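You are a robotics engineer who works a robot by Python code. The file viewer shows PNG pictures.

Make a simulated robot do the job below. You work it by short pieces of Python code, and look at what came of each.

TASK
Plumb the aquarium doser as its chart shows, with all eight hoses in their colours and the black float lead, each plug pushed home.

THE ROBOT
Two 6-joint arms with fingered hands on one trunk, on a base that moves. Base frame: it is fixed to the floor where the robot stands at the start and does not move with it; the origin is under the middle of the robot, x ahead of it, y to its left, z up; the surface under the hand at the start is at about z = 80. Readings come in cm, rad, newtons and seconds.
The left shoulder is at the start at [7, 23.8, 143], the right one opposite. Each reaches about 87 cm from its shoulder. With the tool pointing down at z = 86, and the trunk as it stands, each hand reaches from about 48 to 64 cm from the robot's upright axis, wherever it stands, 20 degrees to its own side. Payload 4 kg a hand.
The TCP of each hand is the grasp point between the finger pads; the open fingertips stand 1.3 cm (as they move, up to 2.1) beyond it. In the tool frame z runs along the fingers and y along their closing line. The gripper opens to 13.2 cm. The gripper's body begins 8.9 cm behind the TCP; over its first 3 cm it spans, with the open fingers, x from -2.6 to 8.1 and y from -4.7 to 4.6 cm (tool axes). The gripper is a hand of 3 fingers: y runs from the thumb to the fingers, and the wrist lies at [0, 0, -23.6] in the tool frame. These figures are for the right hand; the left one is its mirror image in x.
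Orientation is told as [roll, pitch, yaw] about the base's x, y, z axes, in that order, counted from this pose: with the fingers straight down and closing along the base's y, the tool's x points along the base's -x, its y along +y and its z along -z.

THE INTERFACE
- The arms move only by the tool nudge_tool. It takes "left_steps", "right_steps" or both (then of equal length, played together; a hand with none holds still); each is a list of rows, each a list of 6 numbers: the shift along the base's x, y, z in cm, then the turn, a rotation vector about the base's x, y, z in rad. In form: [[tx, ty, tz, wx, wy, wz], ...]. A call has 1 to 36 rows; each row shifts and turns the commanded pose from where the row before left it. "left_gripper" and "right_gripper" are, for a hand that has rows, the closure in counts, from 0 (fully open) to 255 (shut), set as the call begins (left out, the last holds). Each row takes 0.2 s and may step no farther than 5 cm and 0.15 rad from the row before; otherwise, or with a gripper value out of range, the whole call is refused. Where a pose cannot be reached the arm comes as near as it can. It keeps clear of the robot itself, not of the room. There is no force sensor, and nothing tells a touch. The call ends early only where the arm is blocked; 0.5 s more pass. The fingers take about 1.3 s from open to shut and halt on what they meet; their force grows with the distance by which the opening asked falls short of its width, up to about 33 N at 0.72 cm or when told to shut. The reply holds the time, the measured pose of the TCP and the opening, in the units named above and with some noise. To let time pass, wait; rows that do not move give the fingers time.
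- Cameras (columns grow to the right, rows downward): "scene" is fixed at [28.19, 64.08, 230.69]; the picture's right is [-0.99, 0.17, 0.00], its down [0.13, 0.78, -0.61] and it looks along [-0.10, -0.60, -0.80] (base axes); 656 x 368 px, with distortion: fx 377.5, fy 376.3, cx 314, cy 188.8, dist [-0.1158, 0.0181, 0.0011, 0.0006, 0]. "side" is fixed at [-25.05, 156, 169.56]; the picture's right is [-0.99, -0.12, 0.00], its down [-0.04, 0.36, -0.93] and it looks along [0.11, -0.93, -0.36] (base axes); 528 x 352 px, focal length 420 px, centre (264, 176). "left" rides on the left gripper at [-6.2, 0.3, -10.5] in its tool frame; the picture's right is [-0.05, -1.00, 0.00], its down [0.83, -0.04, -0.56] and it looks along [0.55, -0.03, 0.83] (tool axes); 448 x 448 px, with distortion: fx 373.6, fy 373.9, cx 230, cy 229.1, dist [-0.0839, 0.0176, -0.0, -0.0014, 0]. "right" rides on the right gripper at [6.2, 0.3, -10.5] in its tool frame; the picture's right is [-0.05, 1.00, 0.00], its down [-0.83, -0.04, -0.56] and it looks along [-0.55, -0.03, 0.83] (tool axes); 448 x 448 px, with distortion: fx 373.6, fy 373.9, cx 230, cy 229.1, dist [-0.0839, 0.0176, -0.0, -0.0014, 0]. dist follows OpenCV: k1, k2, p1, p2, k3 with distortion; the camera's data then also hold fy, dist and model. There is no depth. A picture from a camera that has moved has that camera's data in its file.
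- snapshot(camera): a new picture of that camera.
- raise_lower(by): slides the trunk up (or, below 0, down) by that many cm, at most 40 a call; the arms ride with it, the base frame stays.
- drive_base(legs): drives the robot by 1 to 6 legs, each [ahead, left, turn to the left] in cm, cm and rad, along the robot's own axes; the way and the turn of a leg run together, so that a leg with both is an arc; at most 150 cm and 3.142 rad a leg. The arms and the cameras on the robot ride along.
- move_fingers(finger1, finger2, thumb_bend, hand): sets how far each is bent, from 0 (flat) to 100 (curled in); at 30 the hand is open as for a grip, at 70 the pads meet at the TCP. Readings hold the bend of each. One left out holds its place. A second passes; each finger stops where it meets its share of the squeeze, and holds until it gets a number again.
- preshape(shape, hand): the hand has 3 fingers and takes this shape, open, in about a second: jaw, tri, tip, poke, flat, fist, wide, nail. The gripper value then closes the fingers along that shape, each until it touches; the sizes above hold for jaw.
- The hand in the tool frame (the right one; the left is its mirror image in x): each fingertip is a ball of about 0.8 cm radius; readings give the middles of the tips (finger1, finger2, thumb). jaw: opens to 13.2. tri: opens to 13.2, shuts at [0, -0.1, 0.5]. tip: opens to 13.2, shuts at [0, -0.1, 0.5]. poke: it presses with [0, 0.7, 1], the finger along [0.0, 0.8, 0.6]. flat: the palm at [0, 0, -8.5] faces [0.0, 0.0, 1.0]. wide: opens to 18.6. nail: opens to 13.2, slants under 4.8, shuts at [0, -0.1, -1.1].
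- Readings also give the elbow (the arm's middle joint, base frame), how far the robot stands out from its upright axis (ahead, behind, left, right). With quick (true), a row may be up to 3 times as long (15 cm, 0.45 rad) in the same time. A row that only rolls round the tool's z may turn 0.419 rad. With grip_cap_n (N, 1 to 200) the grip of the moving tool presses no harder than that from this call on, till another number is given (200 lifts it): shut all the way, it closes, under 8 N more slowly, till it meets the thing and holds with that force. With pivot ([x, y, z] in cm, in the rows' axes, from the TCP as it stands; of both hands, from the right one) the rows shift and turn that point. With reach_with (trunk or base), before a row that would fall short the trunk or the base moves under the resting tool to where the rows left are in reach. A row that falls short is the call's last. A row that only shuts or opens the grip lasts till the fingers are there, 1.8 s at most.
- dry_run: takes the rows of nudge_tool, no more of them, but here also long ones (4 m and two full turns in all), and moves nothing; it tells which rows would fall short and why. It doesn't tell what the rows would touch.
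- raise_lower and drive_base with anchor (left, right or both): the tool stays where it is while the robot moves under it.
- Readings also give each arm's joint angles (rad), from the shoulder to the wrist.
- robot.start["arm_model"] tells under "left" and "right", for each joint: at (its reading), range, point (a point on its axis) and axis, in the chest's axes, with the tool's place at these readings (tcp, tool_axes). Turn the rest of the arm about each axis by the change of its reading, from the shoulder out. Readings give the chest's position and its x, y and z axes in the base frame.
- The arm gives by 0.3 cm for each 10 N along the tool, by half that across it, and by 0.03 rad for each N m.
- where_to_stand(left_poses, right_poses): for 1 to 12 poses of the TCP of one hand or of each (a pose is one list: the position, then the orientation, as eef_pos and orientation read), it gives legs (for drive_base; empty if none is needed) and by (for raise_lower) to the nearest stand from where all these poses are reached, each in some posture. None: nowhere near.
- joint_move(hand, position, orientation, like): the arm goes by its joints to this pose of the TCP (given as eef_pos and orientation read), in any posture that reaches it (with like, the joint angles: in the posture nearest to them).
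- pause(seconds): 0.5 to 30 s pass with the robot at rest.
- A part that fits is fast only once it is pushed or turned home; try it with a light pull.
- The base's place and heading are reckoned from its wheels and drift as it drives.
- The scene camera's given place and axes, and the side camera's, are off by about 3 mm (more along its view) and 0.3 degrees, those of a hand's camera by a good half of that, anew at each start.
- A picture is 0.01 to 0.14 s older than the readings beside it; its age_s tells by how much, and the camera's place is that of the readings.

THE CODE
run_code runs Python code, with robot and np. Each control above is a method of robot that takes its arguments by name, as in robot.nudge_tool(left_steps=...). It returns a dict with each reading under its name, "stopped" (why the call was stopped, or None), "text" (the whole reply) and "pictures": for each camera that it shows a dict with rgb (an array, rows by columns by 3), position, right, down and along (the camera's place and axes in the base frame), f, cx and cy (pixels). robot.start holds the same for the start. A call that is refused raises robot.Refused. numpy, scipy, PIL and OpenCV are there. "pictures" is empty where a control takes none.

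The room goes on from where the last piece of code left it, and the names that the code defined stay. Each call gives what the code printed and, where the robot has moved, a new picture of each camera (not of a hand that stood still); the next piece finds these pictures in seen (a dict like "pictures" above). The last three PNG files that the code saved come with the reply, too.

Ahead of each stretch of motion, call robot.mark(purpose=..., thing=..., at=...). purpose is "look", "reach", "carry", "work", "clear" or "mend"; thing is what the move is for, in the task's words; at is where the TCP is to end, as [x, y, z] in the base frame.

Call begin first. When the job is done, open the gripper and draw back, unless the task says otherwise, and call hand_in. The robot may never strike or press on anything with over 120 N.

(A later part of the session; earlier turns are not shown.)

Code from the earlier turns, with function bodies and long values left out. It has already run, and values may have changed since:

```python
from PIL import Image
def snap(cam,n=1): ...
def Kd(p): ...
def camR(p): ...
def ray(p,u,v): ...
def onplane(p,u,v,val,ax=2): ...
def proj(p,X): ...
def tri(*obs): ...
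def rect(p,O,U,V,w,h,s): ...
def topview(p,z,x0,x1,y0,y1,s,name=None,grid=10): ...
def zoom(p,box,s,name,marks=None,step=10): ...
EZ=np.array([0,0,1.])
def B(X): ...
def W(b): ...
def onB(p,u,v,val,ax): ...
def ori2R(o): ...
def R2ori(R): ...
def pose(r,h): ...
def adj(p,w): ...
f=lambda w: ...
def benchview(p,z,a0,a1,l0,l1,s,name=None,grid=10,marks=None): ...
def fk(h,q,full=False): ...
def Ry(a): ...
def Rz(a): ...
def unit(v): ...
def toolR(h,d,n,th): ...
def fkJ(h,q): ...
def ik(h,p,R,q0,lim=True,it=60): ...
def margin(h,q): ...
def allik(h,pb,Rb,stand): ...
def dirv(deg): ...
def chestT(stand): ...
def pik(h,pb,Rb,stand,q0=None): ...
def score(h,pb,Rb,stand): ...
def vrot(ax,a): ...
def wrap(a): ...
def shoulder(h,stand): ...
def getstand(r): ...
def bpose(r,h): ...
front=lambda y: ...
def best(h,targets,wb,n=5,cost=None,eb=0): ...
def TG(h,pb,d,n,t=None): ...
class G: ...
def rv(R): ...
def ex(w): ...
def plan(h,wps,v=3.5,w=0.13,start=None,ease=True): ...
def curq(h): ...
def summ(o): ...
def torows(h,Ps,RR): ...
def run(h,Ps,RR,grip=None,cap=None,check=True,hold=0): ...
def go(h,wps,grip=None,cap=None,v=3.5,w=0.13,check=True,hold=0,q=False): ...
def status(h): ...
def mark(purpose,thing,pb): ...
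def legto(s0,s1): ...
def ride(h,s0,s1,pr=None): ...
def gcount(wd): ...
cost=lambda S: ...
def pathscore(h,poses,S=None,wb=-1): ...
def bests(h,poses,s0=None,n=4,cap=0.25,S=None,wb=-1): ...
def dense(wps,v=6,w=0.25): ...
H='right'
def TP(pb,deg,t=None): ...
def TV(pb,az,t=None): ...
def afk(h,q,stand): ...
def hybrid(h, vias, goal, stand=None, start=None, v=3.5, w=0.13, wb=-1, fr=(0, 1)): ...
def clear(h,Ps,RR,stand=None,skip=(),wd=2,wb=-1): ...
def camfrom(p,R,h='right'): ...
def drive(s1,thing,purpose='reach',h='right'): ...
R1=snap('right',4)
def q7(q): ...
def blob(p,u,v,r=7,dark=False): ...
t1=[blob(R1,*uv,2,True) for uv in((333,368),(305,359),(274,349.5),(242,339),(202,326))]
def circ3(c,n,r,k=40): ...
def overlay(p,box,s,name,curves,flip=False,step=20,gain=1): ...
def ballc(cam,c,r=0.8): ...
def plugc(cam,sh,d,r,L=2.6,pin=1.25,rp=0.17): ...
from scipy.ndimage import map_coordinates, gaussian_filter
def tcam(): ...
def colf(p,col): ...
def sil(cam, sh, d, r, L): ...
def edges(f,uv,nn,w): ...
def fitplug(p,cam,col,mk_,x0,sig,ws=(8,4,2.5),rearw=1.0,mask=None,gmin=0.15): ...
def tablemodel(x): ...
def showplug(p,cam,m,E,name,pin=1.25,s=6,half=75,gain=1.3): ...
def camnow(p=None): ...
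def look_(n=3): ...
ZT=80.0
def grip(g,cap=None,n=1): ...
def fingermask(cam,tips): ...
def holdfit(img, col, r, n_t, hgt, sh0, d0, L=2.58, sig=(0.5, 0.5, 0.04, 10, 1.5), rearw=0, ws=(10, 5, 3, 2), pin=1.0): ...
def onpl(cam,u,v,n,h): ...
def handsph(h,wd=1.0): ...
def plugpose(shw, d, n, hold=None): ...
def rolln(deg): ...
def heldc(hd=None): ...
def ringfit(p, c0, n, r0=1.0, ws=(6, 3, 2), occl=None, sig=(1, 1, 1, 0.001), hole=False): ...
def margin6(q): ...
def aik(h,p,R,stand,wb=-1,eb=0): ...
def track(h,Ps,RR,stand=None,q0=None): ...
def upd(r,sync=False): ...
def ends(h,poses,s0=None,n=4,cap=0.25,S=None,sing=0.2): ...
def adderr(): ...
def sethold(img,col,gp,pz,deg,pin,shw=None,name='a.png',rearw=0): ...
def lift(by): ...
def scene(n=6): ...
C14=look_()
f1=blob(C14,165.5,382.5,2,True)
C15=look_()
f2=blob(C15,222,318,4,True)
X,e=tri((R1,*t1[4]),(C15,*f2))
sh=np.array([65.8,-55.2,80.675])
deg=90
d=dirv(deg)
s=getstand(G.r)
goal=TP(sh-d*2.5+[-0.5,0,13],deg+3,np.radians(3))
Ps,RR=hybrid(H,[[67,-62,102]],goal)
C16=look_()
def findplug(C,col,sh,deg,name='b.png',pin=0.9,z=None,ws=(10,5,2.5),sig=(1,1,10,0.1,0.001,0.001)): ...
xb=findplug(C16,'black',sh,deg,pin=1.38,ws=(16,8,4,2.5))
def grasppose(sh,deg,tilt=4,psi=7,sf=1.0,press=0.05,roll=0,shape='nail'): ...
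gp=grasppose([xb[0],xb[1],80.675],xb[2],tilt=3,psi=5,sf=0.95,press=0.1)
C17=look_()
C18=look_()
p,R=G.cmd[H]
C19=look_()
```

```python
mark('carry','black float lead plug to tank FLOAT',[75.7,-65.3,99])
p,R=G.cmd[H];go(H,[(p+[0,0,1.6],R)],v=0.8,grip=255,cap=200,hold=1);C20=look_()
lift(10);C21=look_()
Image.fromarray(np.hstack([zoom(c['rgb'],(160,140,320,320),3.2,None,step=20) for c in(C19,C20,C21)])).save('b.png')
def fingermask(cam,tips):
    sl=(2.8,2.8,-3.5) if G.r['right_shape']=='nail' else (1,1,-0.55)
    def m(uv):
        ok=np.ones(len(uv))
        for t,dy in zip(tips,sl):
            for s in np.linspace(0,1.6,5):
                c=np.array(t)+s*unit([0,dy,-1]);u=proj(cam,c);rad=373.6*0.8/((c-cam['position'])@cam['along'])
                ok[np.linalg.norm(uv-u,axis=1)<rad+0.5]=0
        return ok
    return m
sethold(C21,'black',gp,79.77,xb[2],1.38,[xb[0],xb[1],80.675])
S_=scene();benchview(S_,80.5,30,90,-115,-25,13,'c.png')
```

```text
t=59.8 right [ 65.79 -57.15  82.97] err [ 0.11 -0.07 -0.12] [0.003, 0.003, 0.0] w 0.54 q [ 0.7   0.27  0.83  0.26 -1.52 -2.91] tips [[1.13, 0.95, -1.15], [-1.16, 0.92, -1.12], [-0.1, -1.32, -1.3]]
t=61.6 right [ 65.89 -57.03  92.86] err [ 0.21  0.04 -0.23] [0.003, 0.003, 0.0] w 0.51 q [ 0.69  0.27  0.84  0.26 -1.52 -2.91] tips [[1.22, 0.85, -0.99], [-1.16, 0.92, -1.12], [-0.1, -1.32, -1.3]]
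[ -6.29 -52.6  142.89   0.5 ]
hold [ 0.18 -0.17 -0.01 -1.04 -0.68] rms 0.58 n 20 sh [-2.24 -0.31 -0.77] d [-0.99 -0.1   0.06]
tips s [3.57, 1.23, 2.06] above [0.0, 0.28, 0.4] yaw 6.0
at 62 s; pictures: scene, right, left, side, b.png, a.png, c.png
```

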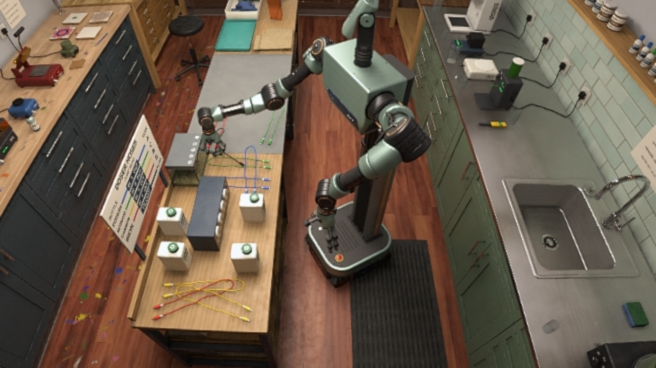

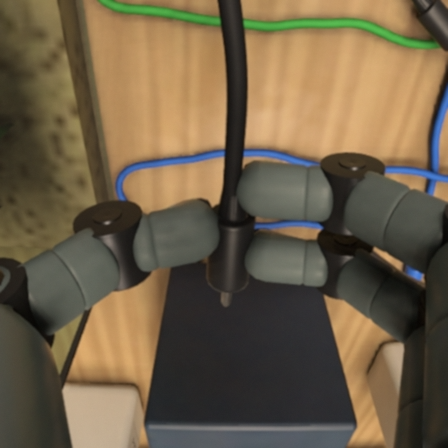

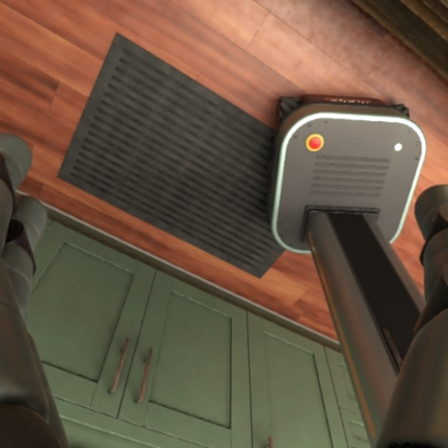

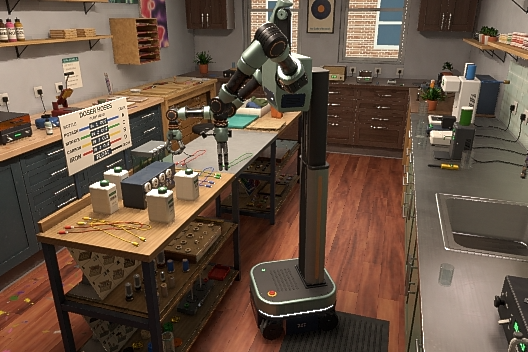

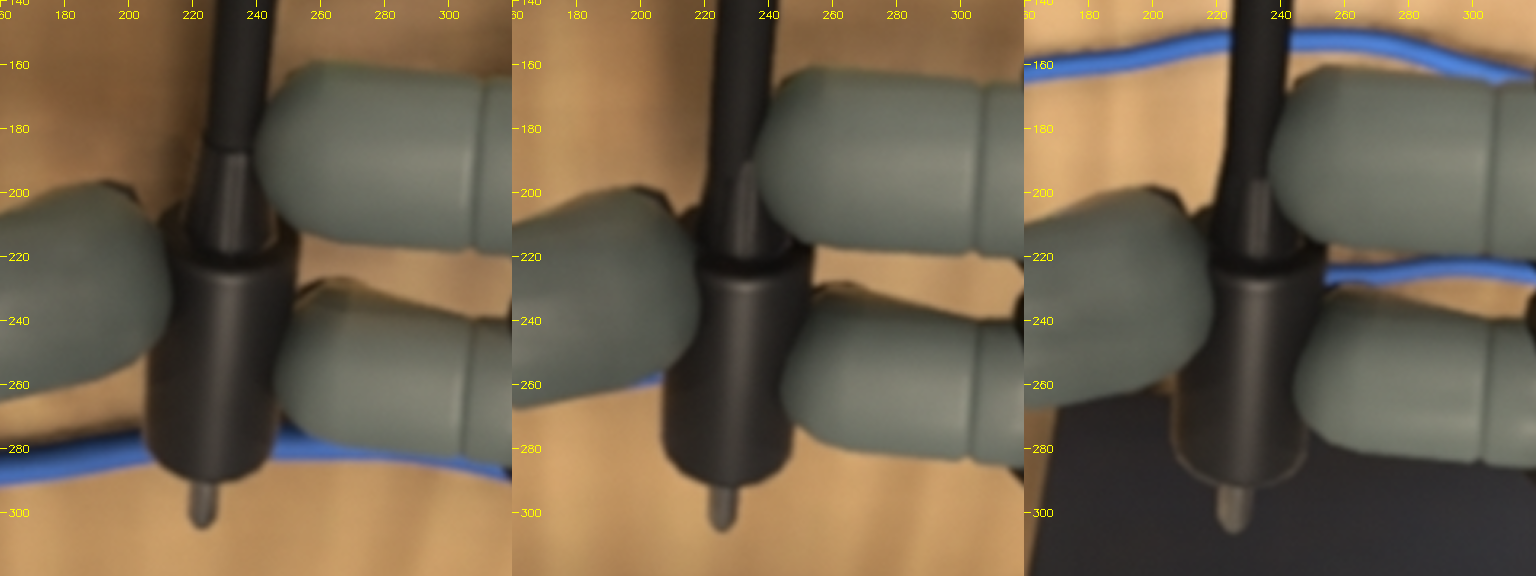

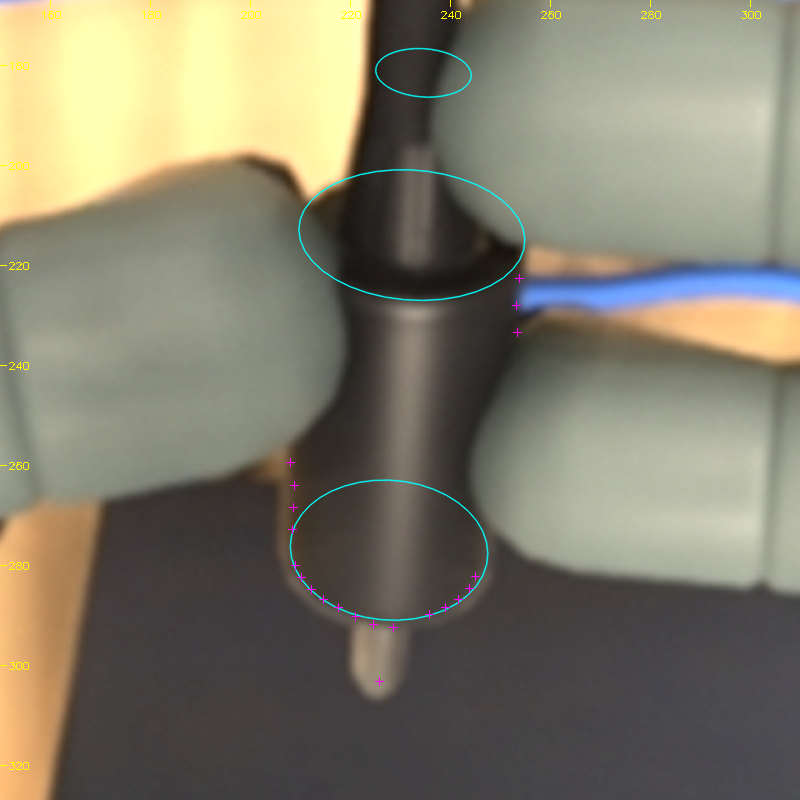

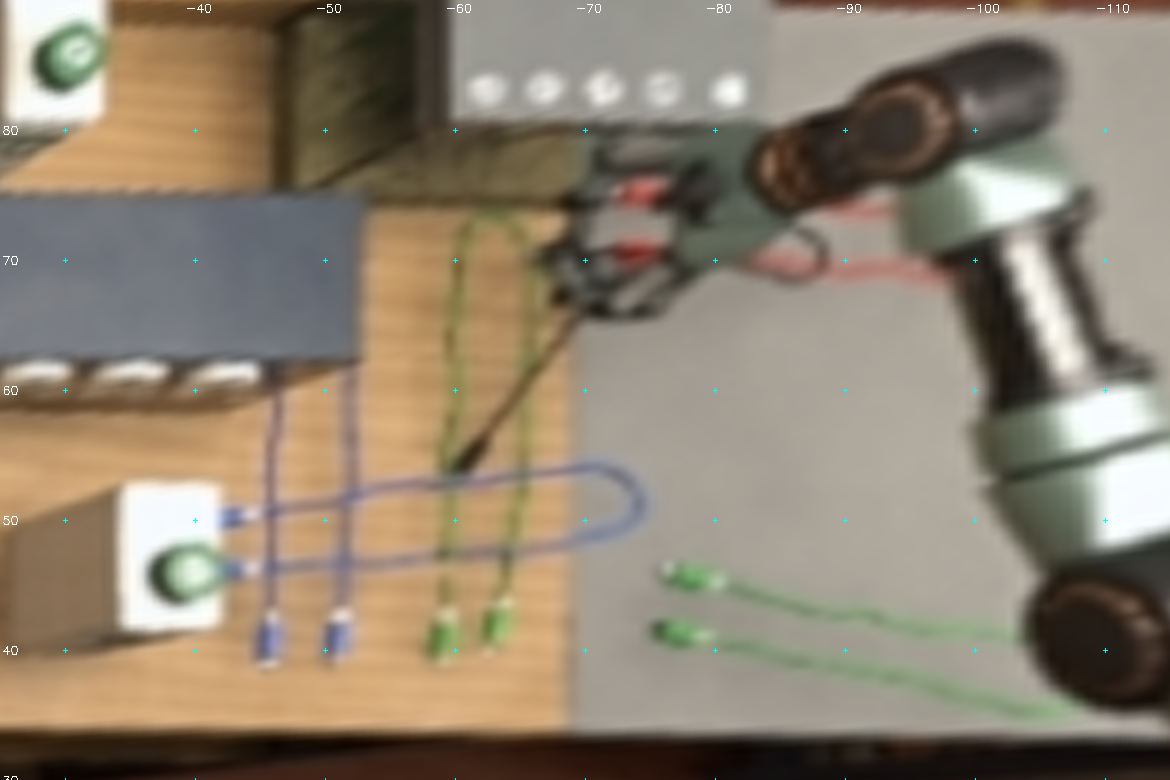

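```python
adderr()
sethold(C20,'black',gp,79.77,xb[2],1.38,[xb[0],xb[1],80.675],name=None)
sock=np.array([75.67,-65.31,97.0]);az=190
pre=plugpose(sock+EZ*(1.38+2.5),-EZ,dirv(az))
Ps,RR=hybrid(H,[[66.5,-59,101.5]],pre,w=0.12,fr=(0.1,1));print(summ(track(H,Ps,RR)),clear(H,Ps,RR,wd=3))
ims=[zoom(C21['rgb'],(160,140,320,320),2.4,None,step=20)];w0=G.r['right_gripper_width']
n=len(Ps)
for a,b in((0,n//3),(n//3,2*n//3),(2*n//3,n)):
    run(H,Ps[a:b],RR[a:b]);status(H);adderr();C=look_();ims.append(zoom(C['rgb'],(160,140,320,320),2.4,None,step=20))
    if abs(G.r['right_gripper_width']-w0)>0.2: print('seat changed');break
Image.fromarray(np.hstack(ims)).save('a.png')
S_=scene();benchview(S_,80.5,30,90,-115,-25,13,'b.png')
D_=snap('side',6);zoom(D_,(140,100,260,200),10,'c.png')
```

```text
hold [ 0.24 -0.22  0.01 -1.48  0.05] rms 0.20 n 21 sh [-2.27 -0.34 -0.8 ] d [-0.99 -0.11  0.05]
tips s [3.6, 1.26, 2.07] above [0.01, 0.27, 0.39] yaw 6.5
rows 23 minmargin 0.10@0 maxstep 0.22 endq [ 0.09  0.44  1.24 -1.86 -0.25 -2.49] elbowz 111 {'tank': (2.0, 0, 18)}
t=63.8 right [ 66.21 -58.33 100.2 ] err [ 0.07 -0.02 -0.05] [0.003, -0.003, 0.003] w 0.51 q [ 0.2   0.19  1.65 -0.24 -1.24 -2.82] tips [[1.22, 0.85, -0.99], [-1.16, 0.92, -1.12], [-0.03, -1.17, -1.31]]
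t=66.1 right [ 70.37 -61.74 102.59] err [ 0.28 -0.08 -0.21] [0.005, 0.003, 0.005] w 0.44 q [ 0.07  0.15  1.45 -1.22 -0.64 -2.62] tips [[1.19, 0.88, -1.18], [-1.16, 0.92, -1.12], [-0.03, -1.17, -1.31]]
t=68.1 right [ 76.77 -65.4  103.17] err [ 0.27 -0.2  -0.08] [0.005, -0.006, 0.012] w 0.45 q [ 0.14  0.41  1.18 -1.99 -0.24 -2.4 ] tips [[1.26, 0.82, -1.23], [-1.16, 0.92, -1.12], [-0.03, -1.17, -1.31]]
at 68 s; pictures: scene, right, side, a.png, b.png, c.png
```

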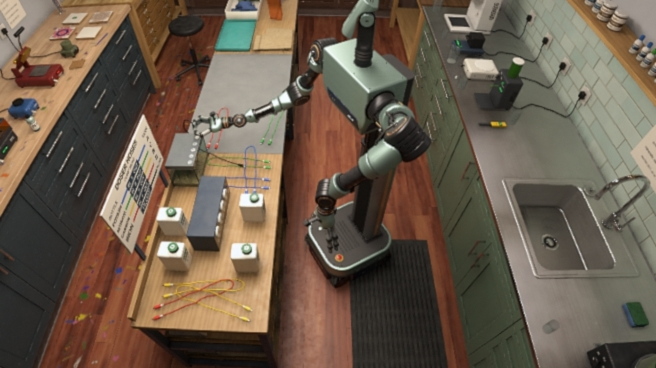

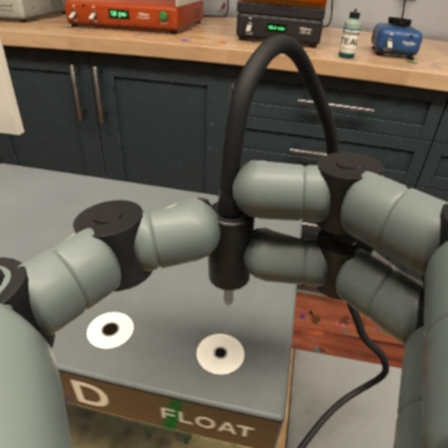

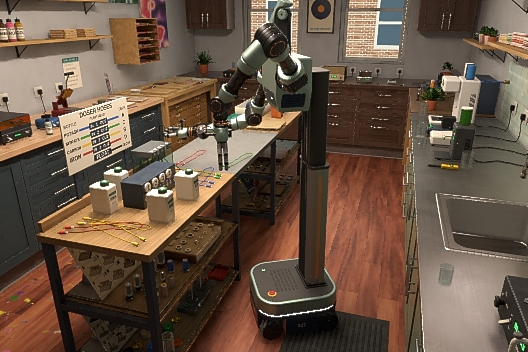

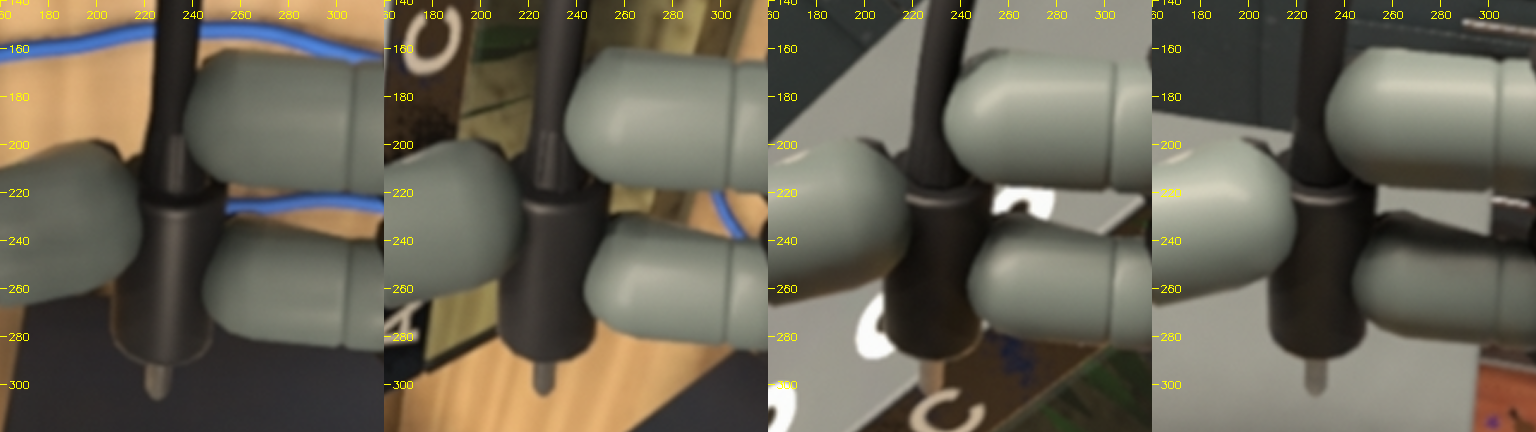

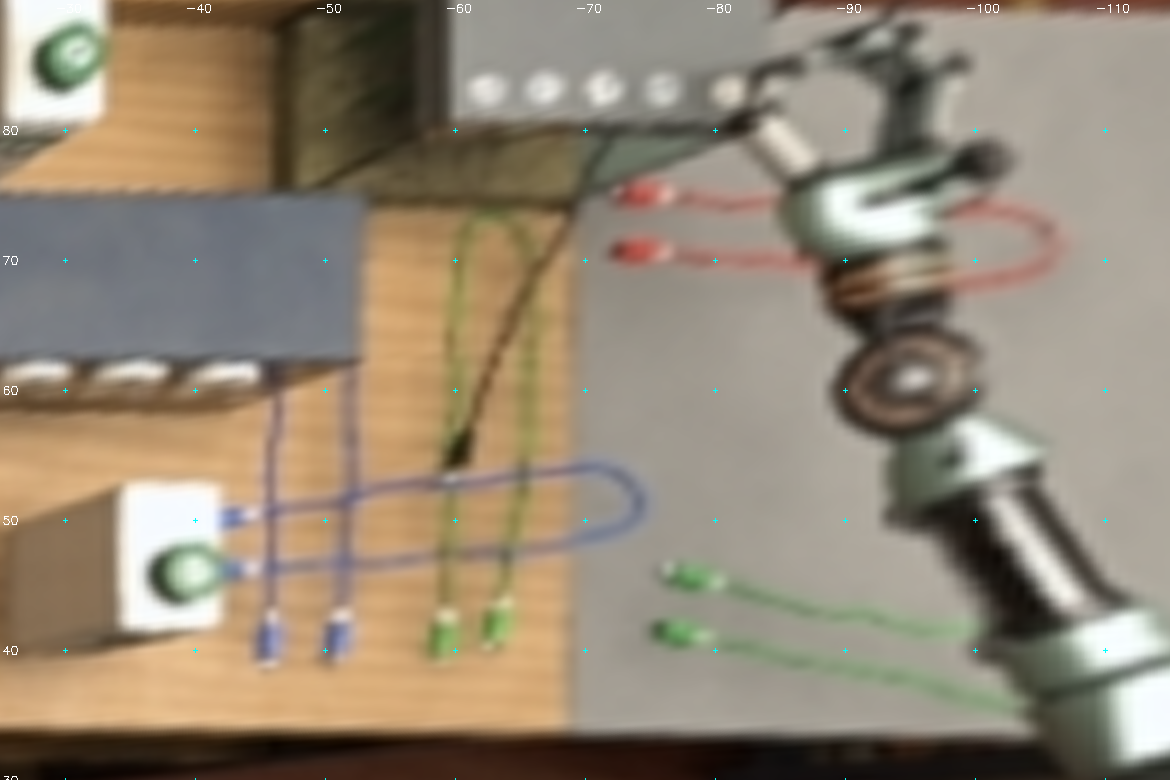

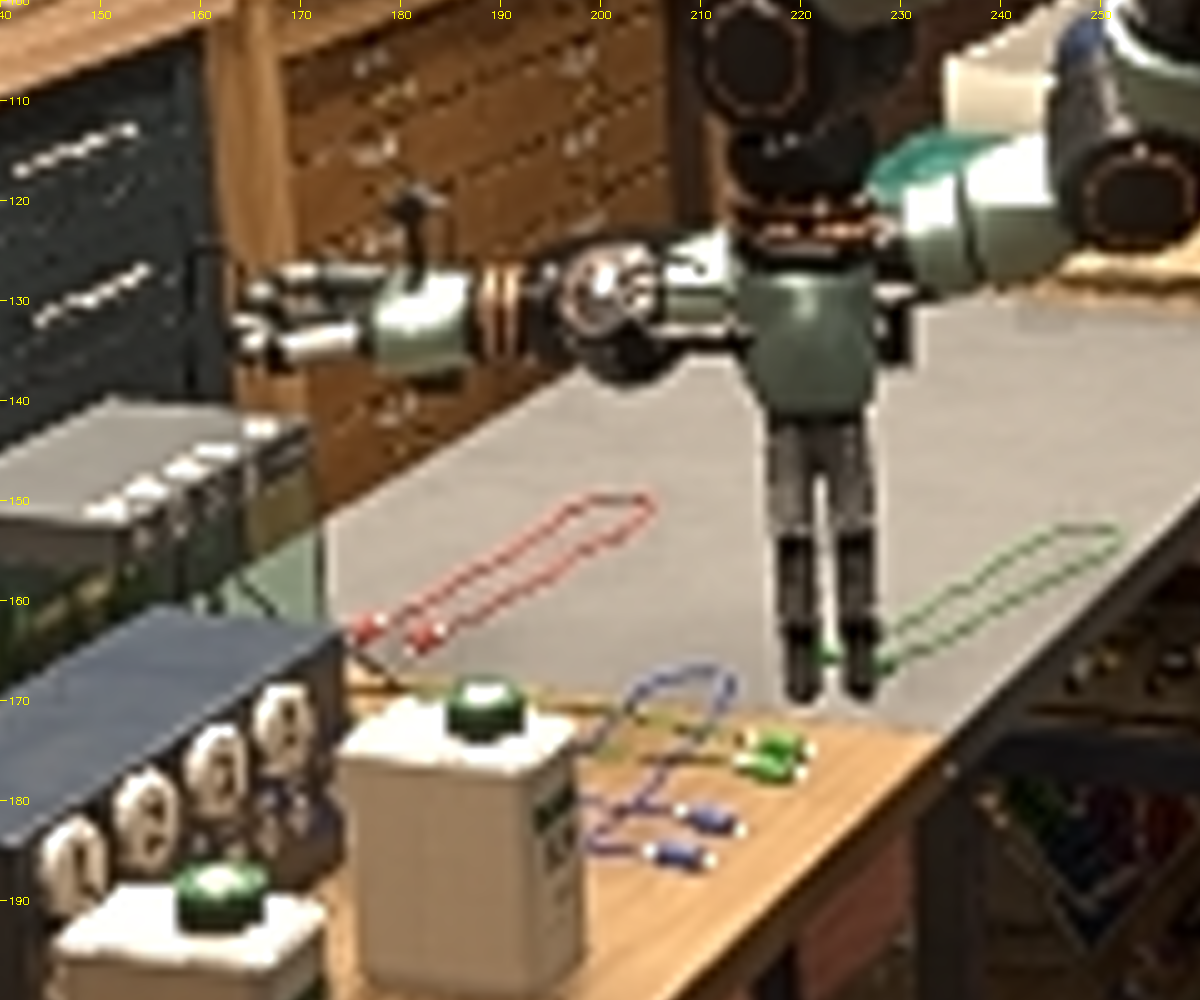

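```python
C22=look_(6);G.hold0=dict(G.hold)
def prof(img,hd,s0,s1,rad):
    cam=tcam();v=cam['position']-hd['sh'];e1=unit(v-hd['d']*(v@hd['d']));s=np.linspace(s0,s1,61)
    uv=proj(cam,hd['sh']+np.outer(s,hd['d'])+rad*e1);g=img['rgb'].astype(float).mean(2)
    return s,uv,map_coordinates(g,[uv[:,1],uv[:,0]],order=3)
a=overlay(C20,(195,170,270,320),7,None,heldc(),gain=2.5,step=10);b=overlay(C22,(195,170,270,320),7,None,heldc(),gain=2.0,step=10)
a2=overlay(C20,(195,170,270,320),7,None,[],gain=2.5,step=10);b2=overlay(C22,(195,170,270,320),7,None,[],gain=2.0,step=10)
Image.fromarray(np.hstack([a,a2,b2])).save('a.png')
for z in(96.9,97.0,97.1):
    c0=onB(C22,220.5,353,z,2);print(ringfit(C22,c0,EZ,1.0,sig=(1,1,0.001,0.2))[0],ringfit(C22,onB(C22,110.5,329.5,z,2),EZ,1.0,sig=(1,1,0.001,0.2))[0])
print(G.off,G.errs[-6:])
```

```text
[ 75.49 -65.33  96.9    0.98] [ 75.59 -60.59  96.9    0.97]
[ 75.42 -65.34  97.     0.97] [ 75.52 -60.63  97.     0.97]
[ 75.35 -65.35  97.1    0.96] [ 75.45 -60.68  97.1    0.96]
[ 0.17 -0.06 -0.14] [array([ 0.13, -0.04, -0.2 ]), array([ 0.05, -0.07, -0.05]), array([ 0.21,  0.04, -0.23]), array([ 0.07, -0.02, -0.05]), array([ 0.28, -0.08, -0.21]), array([ 0.27, -0.2 , -0.08])]
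at 68 s; pictures: a.png
```

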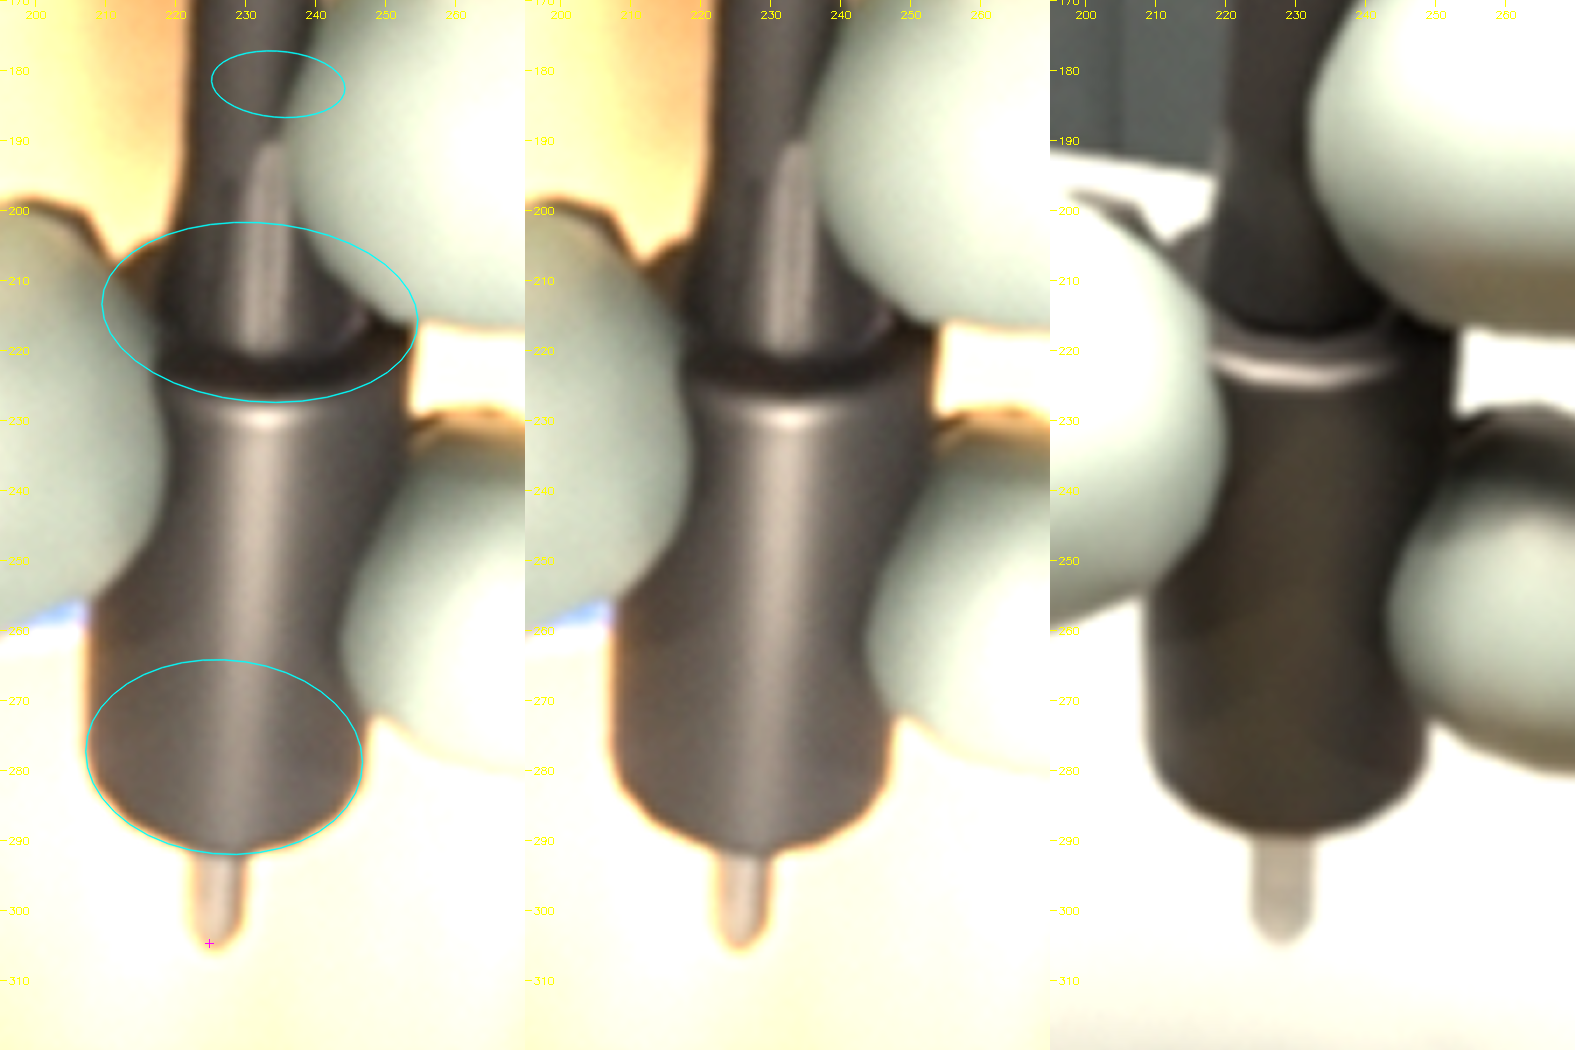

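```python
def refit(img,dp=0,sig=(0.2,0.2,0.04,4,0.5),rearw=0,ws=(4,2.5,2),name=None):
    hd=G.hold;n=hd['n'];d0=hd['d'];e2=np.cross(n,d0);cam=tcam();cam['rgb']=img['rgb']
    def mk_(x):
        a,b=np.radians([x[3],x[4]+dp]);d=(d0*np.cos(a)+e2*np.sin(a))*np.cos(b)+n*np.sin(b)
        return hd['sh']+d0*x[0]+e2*x[1]+n*(x[2]+1.5*np.sin(b)),d,hd['r'],hd['L']
    x,E,e=fitplug(cam,cam,hd['col'],mk_,np.zeros(5),sig,ws=ws,rearw=rearw,mask=fingermask(cam,G.r['right_fingertips']),gmin=0.1)
    m=mk_(x);print('refit',x,'rms %.2f n %d'%(e,len(E)),'sh',m[0],'d',np.round(m[1],3))
    G.hold=dict(hd,sh=m[0],d=m[1],n=unit(n-m[1]*(n@m[1])))
    if name: Image.fromarray(showplug(cam,cam,m,E,None,pin=hd['pin'],half=80,s=5,gain=1.5)).save(name)
    return x
refit(C22,dp=1.6,name='a.png')
RR0=0.98
def findsock(C,guess,n,wr=0.6,occl=None,ws=(8,4,2,2)):
    ax=2 if abs(n[2])>0.5 else 0;sig=[1,1,1,0.2];sig[ax]=0.001
    x,E,e=ringfit(C,np.array(guess,float),n,RR0,sig=sig,ws=ws,occl=occl)
    o=B(C['position']);byr=o+(x[:3]-o)*RR0/x[3];s=x[:3]+wr*(byr-x[:3])
    print('ring',x,'by radius',byr,'res %.2f n %d'%(e,len(E)));return s,E
sock,E=findsock(C22,[75.45,-65.33,96.95],EZ)
mark('work','black float lead plug into tank FLOAT',plugpose(sock,-EZ,dirv(az))[0])
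go(H,[plugpose(sock+EZ*(1.38+0.45),-EZ,dirv(az))],v=1.0)
C23=look_(4)
def alignview(C,sock,n,name,gain=1.3):
    hd=G.hold;c=proj(C,W(sock));cam=tcam()
    p,R=G.cmd[H];p=p+G.off;tip=p+R@(hd['sh']+hd['d']*hd['pin']);dw=R@hd['d'];gap=((tip-sock)@n);hit=tip+dw*gap/(-dw@n)
    print('gap %.2f miss'%gap,hit-sock)
    box=np.array([c[0]-70,c[1]-130,c[0]+70,c[1]+40]).round().astype(int)
    return overlay(C,box,6,name,heldc()+[proj(C,circ3(W(sock),W(n),RR0)),proj(C,W(sock)),proj(C,W(hit))],gain=gain,step=10)
s2,E=findsock(C23,sock,EZ,ws=(4,2,2));alignview(C23,s2,EZ,'b.png')
```

```text
refit [-0.14  0.06 -0.01  2.08 -0.08] rms 0.15 n 20 sh [-2.14 -0.27 -0.83] d [-1.   -0.08  0.03]
ring [ 75.46 -65.33  96.95   0.97] by radius [ 75.54 -65.32  96.83] res 0.04 n 48
t=69.4 right [ 76.45 -65.24 100.74] err [ 0.23 -0.02 -0.24] [-0.001, -0.0, 0.008] w 0.45 q [ 0.17  0.38  1.06 -2.33 -0.32 -2.05] tips [[1.26, 0.82, -1.23], [-1.16, 0.92, -1.12], [-0.03, -1.17, -1.31]]
ring [ 75.93 -65.3   96.88   1.  ] by radius [ 75.77 -65.32  97.05] res 0.05 n 48
gap 0.35 miss [-0.33 -0.02  0.  ]
at 69 s; pictures: scene, right, side, a.png, b.png
```

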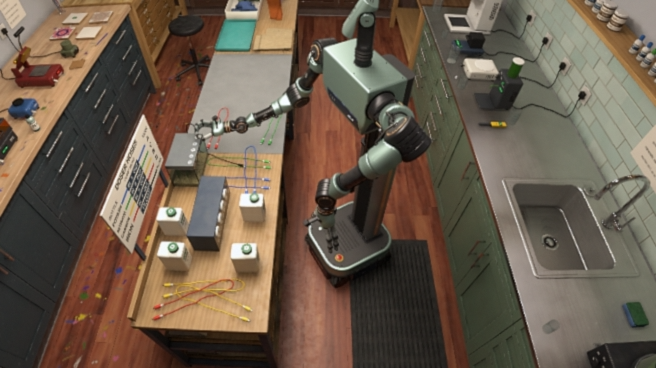

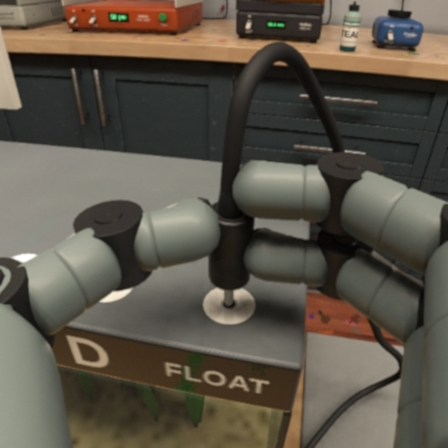

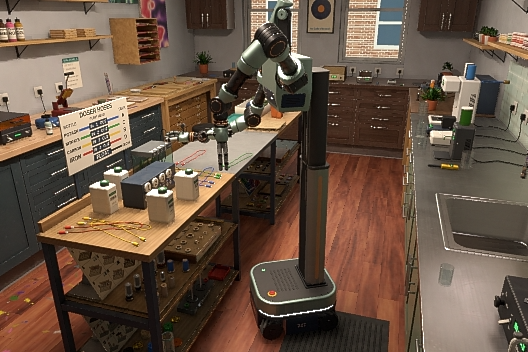

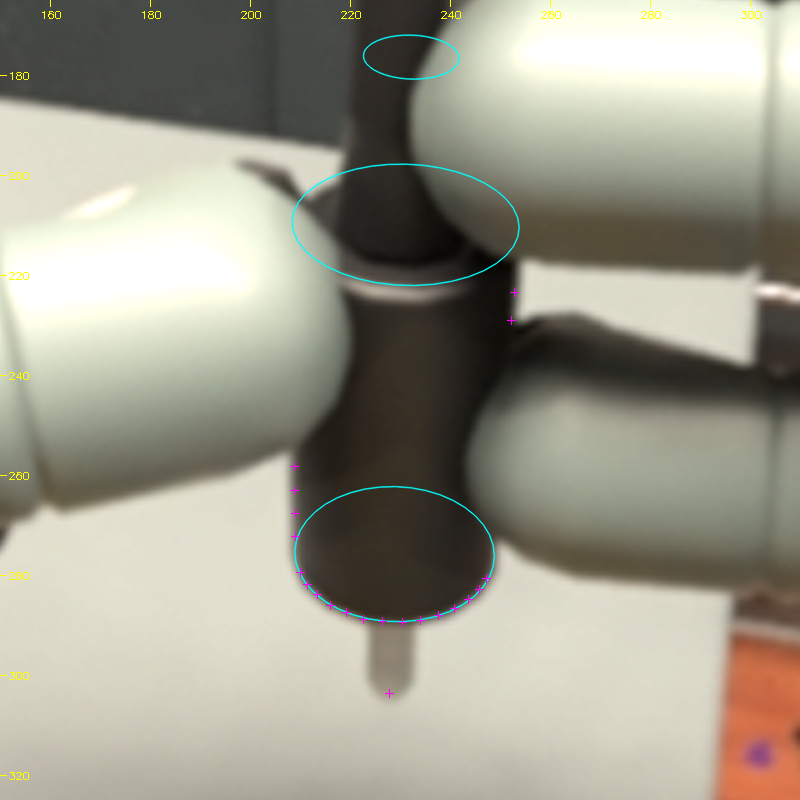

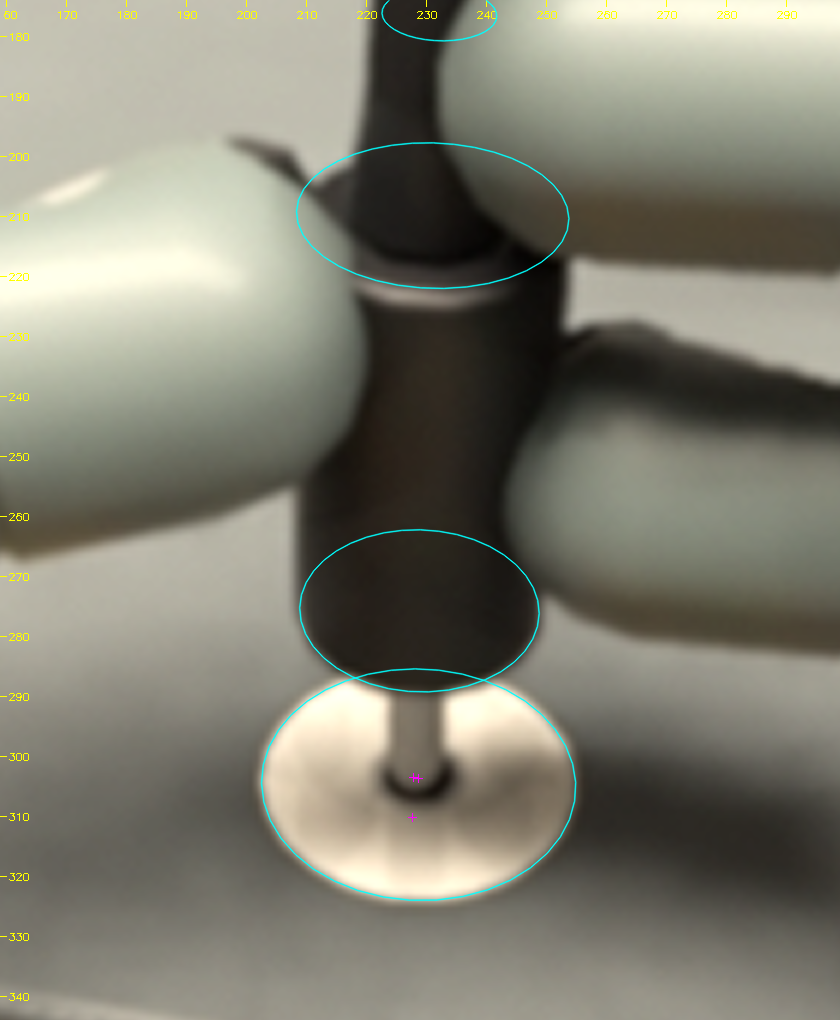

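```python
C23=look_(16)
g=C23['rgb'].astype(float).mean(2);gi=np.clip((g-110)*3,0,255).astype(np.uint8)
zoom(np.dstack([gi]*3),(198,280,262,330),18,'a.png',step=5)
print(np.round(g[296:326,222:236]).astype(int))
```

```text
[[180 162 119  90  87  88  86  84  80  73  84 127 166 181]
 [175 157 117  90  87  87  86  83  78  73  84 124 161 174]
 [168 149 112  90  87  86  85  82  78  73  82 115 149 162]
 [154 132 103  88  88  86  84  81  77  73  76  97 123 138]
 [134 112  92  86  86  86  83  81  78  74  69  74  90 109]
 [114  94  82  83  85  84  82  80  78  73  62  52  61  85]
 [ 99  77  67  76  82  82  80  78  77  69  53  35  43  70]
 [ 90  62  48  64  76  78  76  75  72  60  40  22  32  59]
 [ 87  57  36  47  64  70  71  69  62  45  25  16  31  54]
 [ 86  62  36  30  43  53  56  52  41  26  15  22  41  59]
 [ 91  74  53  35  28  31  32  28  21  15  20  35  52  65]
 [100  90  76  60  46  37  33  30  30  31  39  51  62  69]
 [107 103  93  81  71  62  58  55  54  55  59  66  73  75]
 [108 108 102  95  88  82  78  75  74  74  76  79  80  77]
 [110 110 106 102  98  95  92  89  87  86  86  87  86  82]
 [117 116 111 107 104 103 100  97  95  93  93  94  94  90]
 [125 123 117 111 110 108 106 104 102 100  99 102 103  99]
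 [134 131 123 118 116 115 113 111 109 108 108 110 112 109]
 [143 139 131 126 125 123 121 120 118 117 117 120 122 121]
 [152 148 140 134 133 132 131 129 128 126 127 130 134 133]
 [160 156 148 143 142 141 140 138 137 136 137 140 144 144]
 [169 165 157 152 151 150 149 149 148 147 148 152 155 156]
 [177 174 166 161 160 159 158 158 158 157 158 162 166 166]
 [185 180 173 169 168 166 166 166 167 167 168 172 175 175]
 [191 187 180 176 174 174 174 174 174 174 176 179 183 183]
 [196 193 187 183 181 180 181 181 181 181 183 187 190 189]
 [188 189 188 186 184 185 186 187 187 188 189 190 189 186]
 [152 160 168 170 169 170 173 174 175 176 176 172 166 159]
 [106 114 122 126 125 126 128 130 130 131 131 126 120 114]
 [ 85  86  88  88  88  88  88  89  89  90  90  88  87  85]]
at 69 s; pictures: a.png
```

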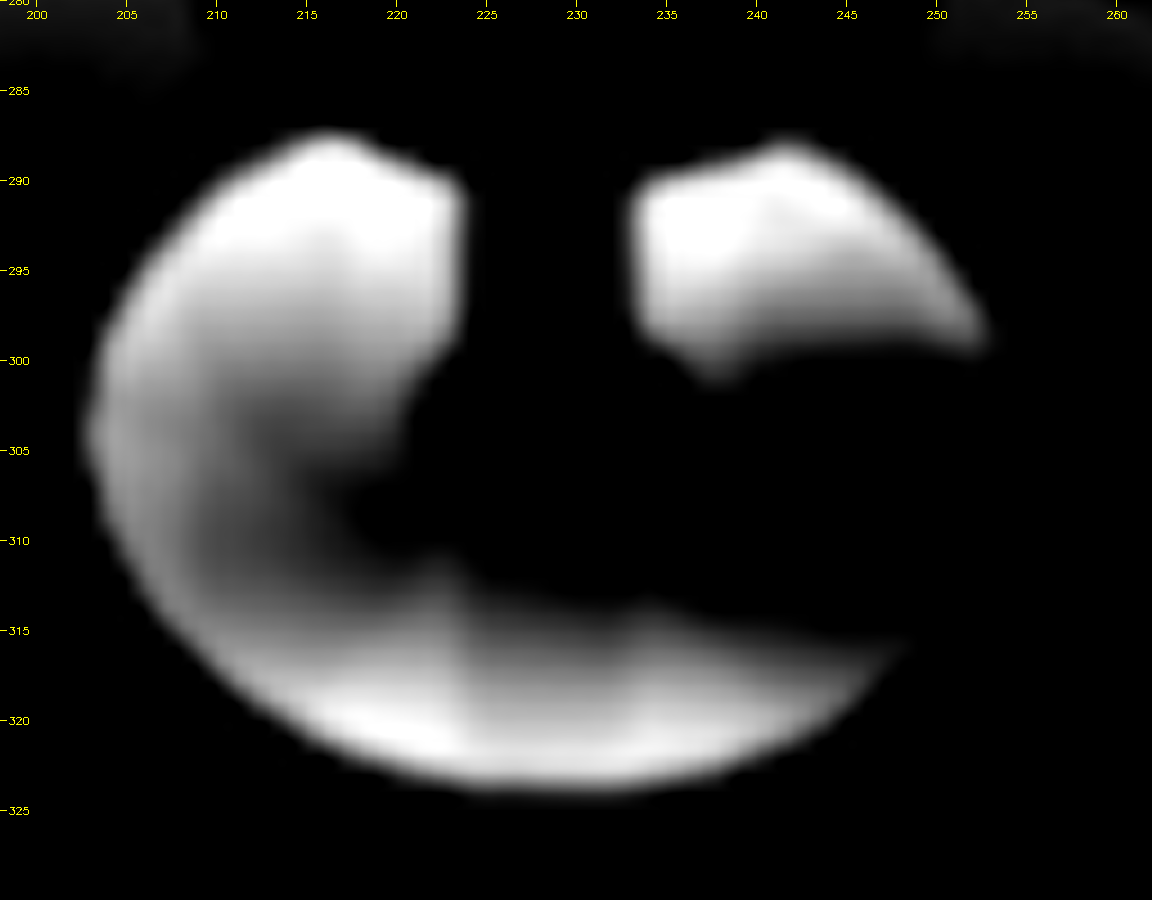

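```python
sock=np.array([75.76,-65.31,97.03])
go(H,[plugpose(sock+EZ*(1.38+0.22),-EZ,dirv(az)),plugpose(sock+EZ*(1.38-0.5),-EZ,dirv(az))],v=0.3)
C24=look_(4)
s2,E=findsock(C24,sock,EZ,ws=(3,2,2));alignview(C24,sock,EZ,'a.png')
```

```text
t=70.8 right [ 76.7  -65.2  100.11] err [ 0.22  0.   -0.07] [0.001, 0.001, 0.006] w 0.45 q [ 0.2   0.38  1.   -2.41 -0.34 -1.97] tips [[1.26, 0.82, -1.23], [-1.16, 0.92, -1.12], [-0.03, -1.17, -1.31]]
ring [ 75.5  -65.34  97.03   0.97] by radius [ 75.62 -65.33  96.91] res 0.06 n 37
gap -0.50 miss [0. 0. 0.]
at 71 s; pictures: scene, right, side, a.png
```

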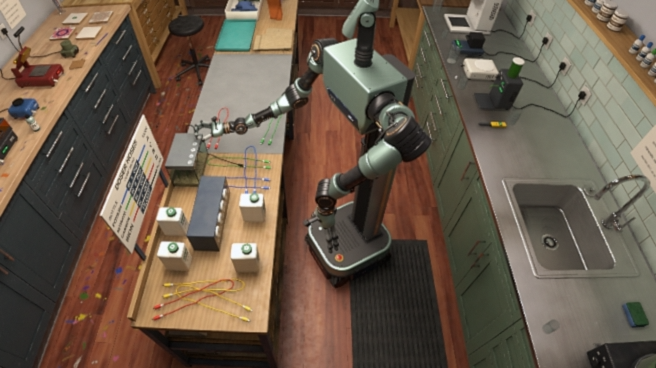

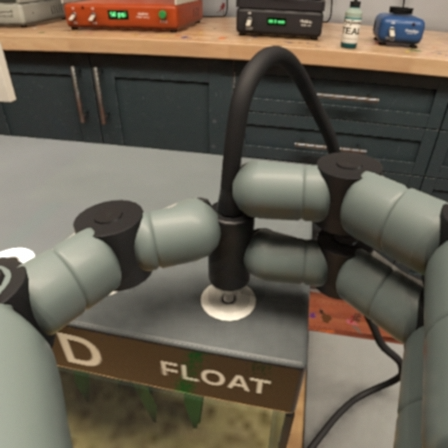

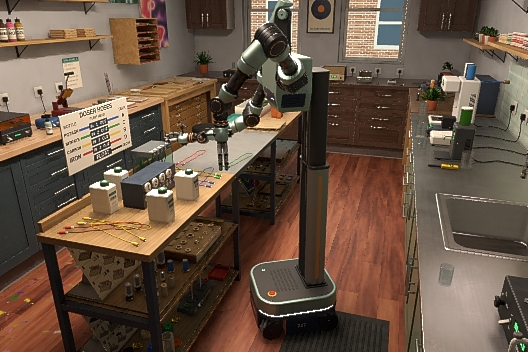

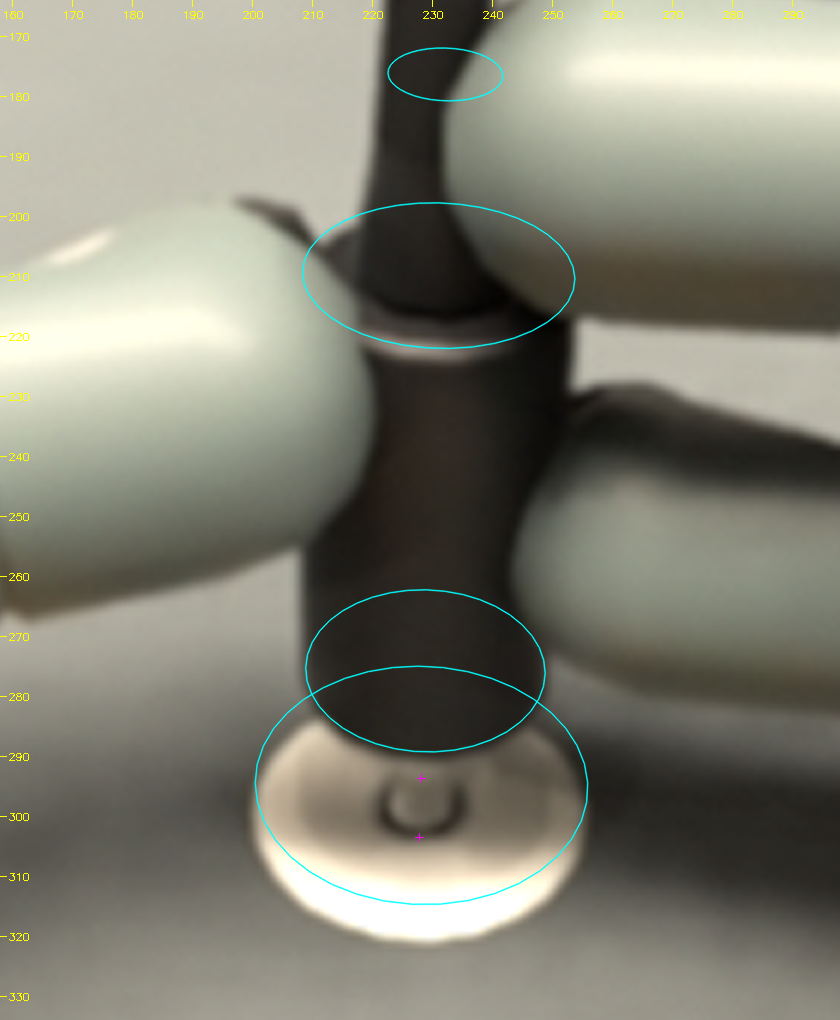

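```python
go(H,[plugpose(sock-EZ*0.35,-EZ,dirv(az))],v=0.3,hold=1)
C25=look_(4)
s2,E=findsock(C25,sock+[0,0,-0.3],EZ,ws=(6,3,2,2));alignview(C25,s2,EZ,'a.png')
```

```text
t=72.4 right [ 76.62 -65.27  99.03] err [ 0.14 -0.06  0.08] [0.001, -0.003, 0.009] w 0.43 q [ 0.22  0.36  0.94 -2.51 -0.38 -1.88] tips [[1.26, 0.82, -1.23], [-1.16, 0.92, -1.12], [0.03, -1.16, -1.19]]
ring [ 75.71 -65.35  96.73   0.98] by radius [ 75.73 -65.34  96.72] res 0.07 n 27
gap -1.42 miss [0.04 0.04 0.  ]
at 72 s; pictures: scene, right, side, a.png
```

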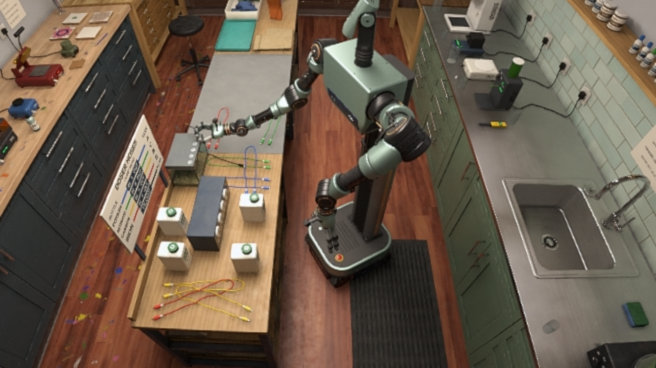

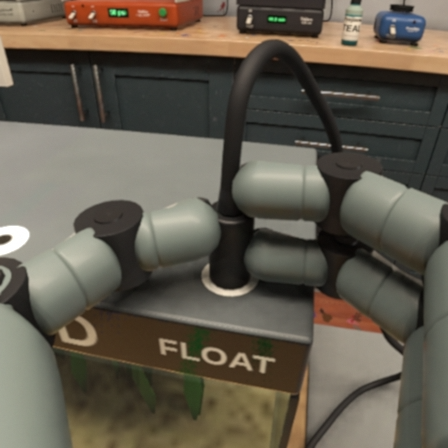

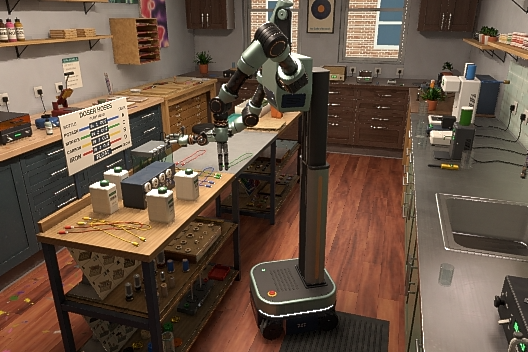

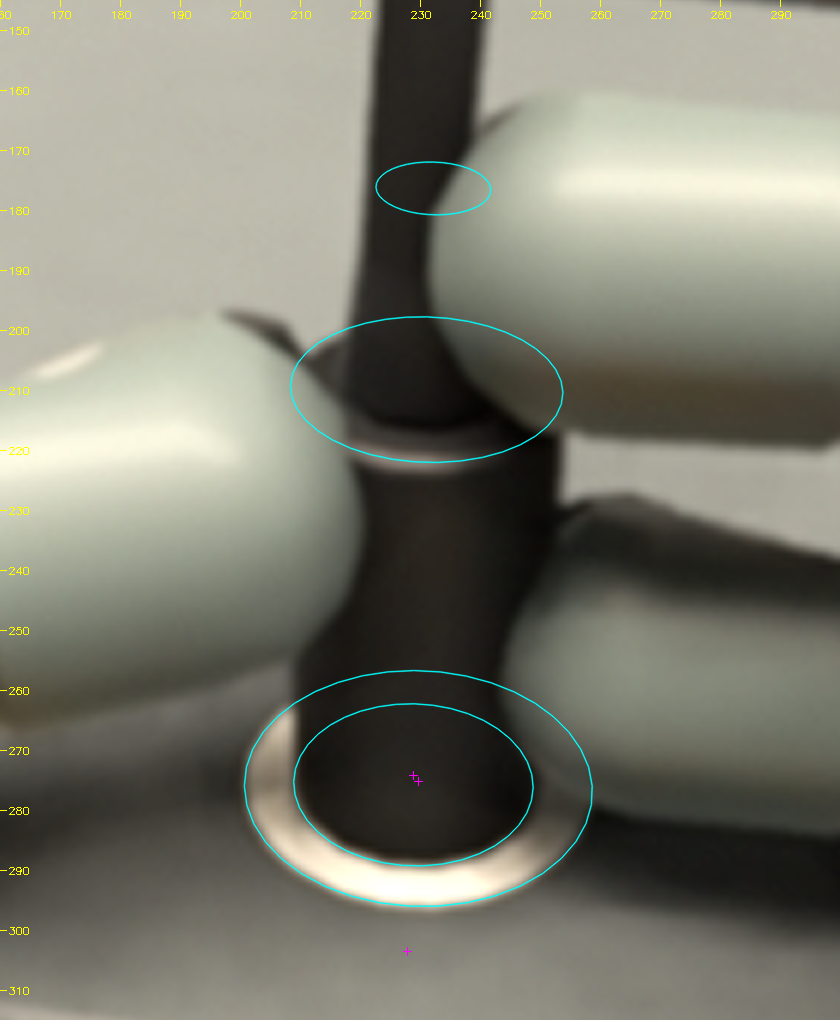

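```python
p,R=G.cmd[H]
run(H,np.array([p+[0,0,0.25],p+[0,0,0.35],p+[0,0,0.55],p+[0,0,0.75]]),np.array([R]*4),grip=255,cap=3);status(H)
C26=look_(4)
s2,E=findsock(C26,sock,EZ,ws=(6,3,2,2));alignview(C26,s2,EZ,'a.png')
```

```text
t=73.7 right [ 76.56 -65.24  99.25] err [ 0.08 -0.04 -0.45] [-0.001, 0.003, 0.007] w 0.43 q [ 0.2   0.37  0.97 -2.46 -0.35 -1.93] tips [[1.22, 0.89, -1.02], [-1.22, 1.12, -1.0], [-0.02, -1.43, -1.0]]
ring [ 76.06 -65.2   97.03   1.02] by radius [ 75.72 -65.26  97.34] res 0.03 n 29
gap -1.17 miss [-0.1  -0.08  0.  ]
at 74 s; pictures: scene, right, side, a.png
```

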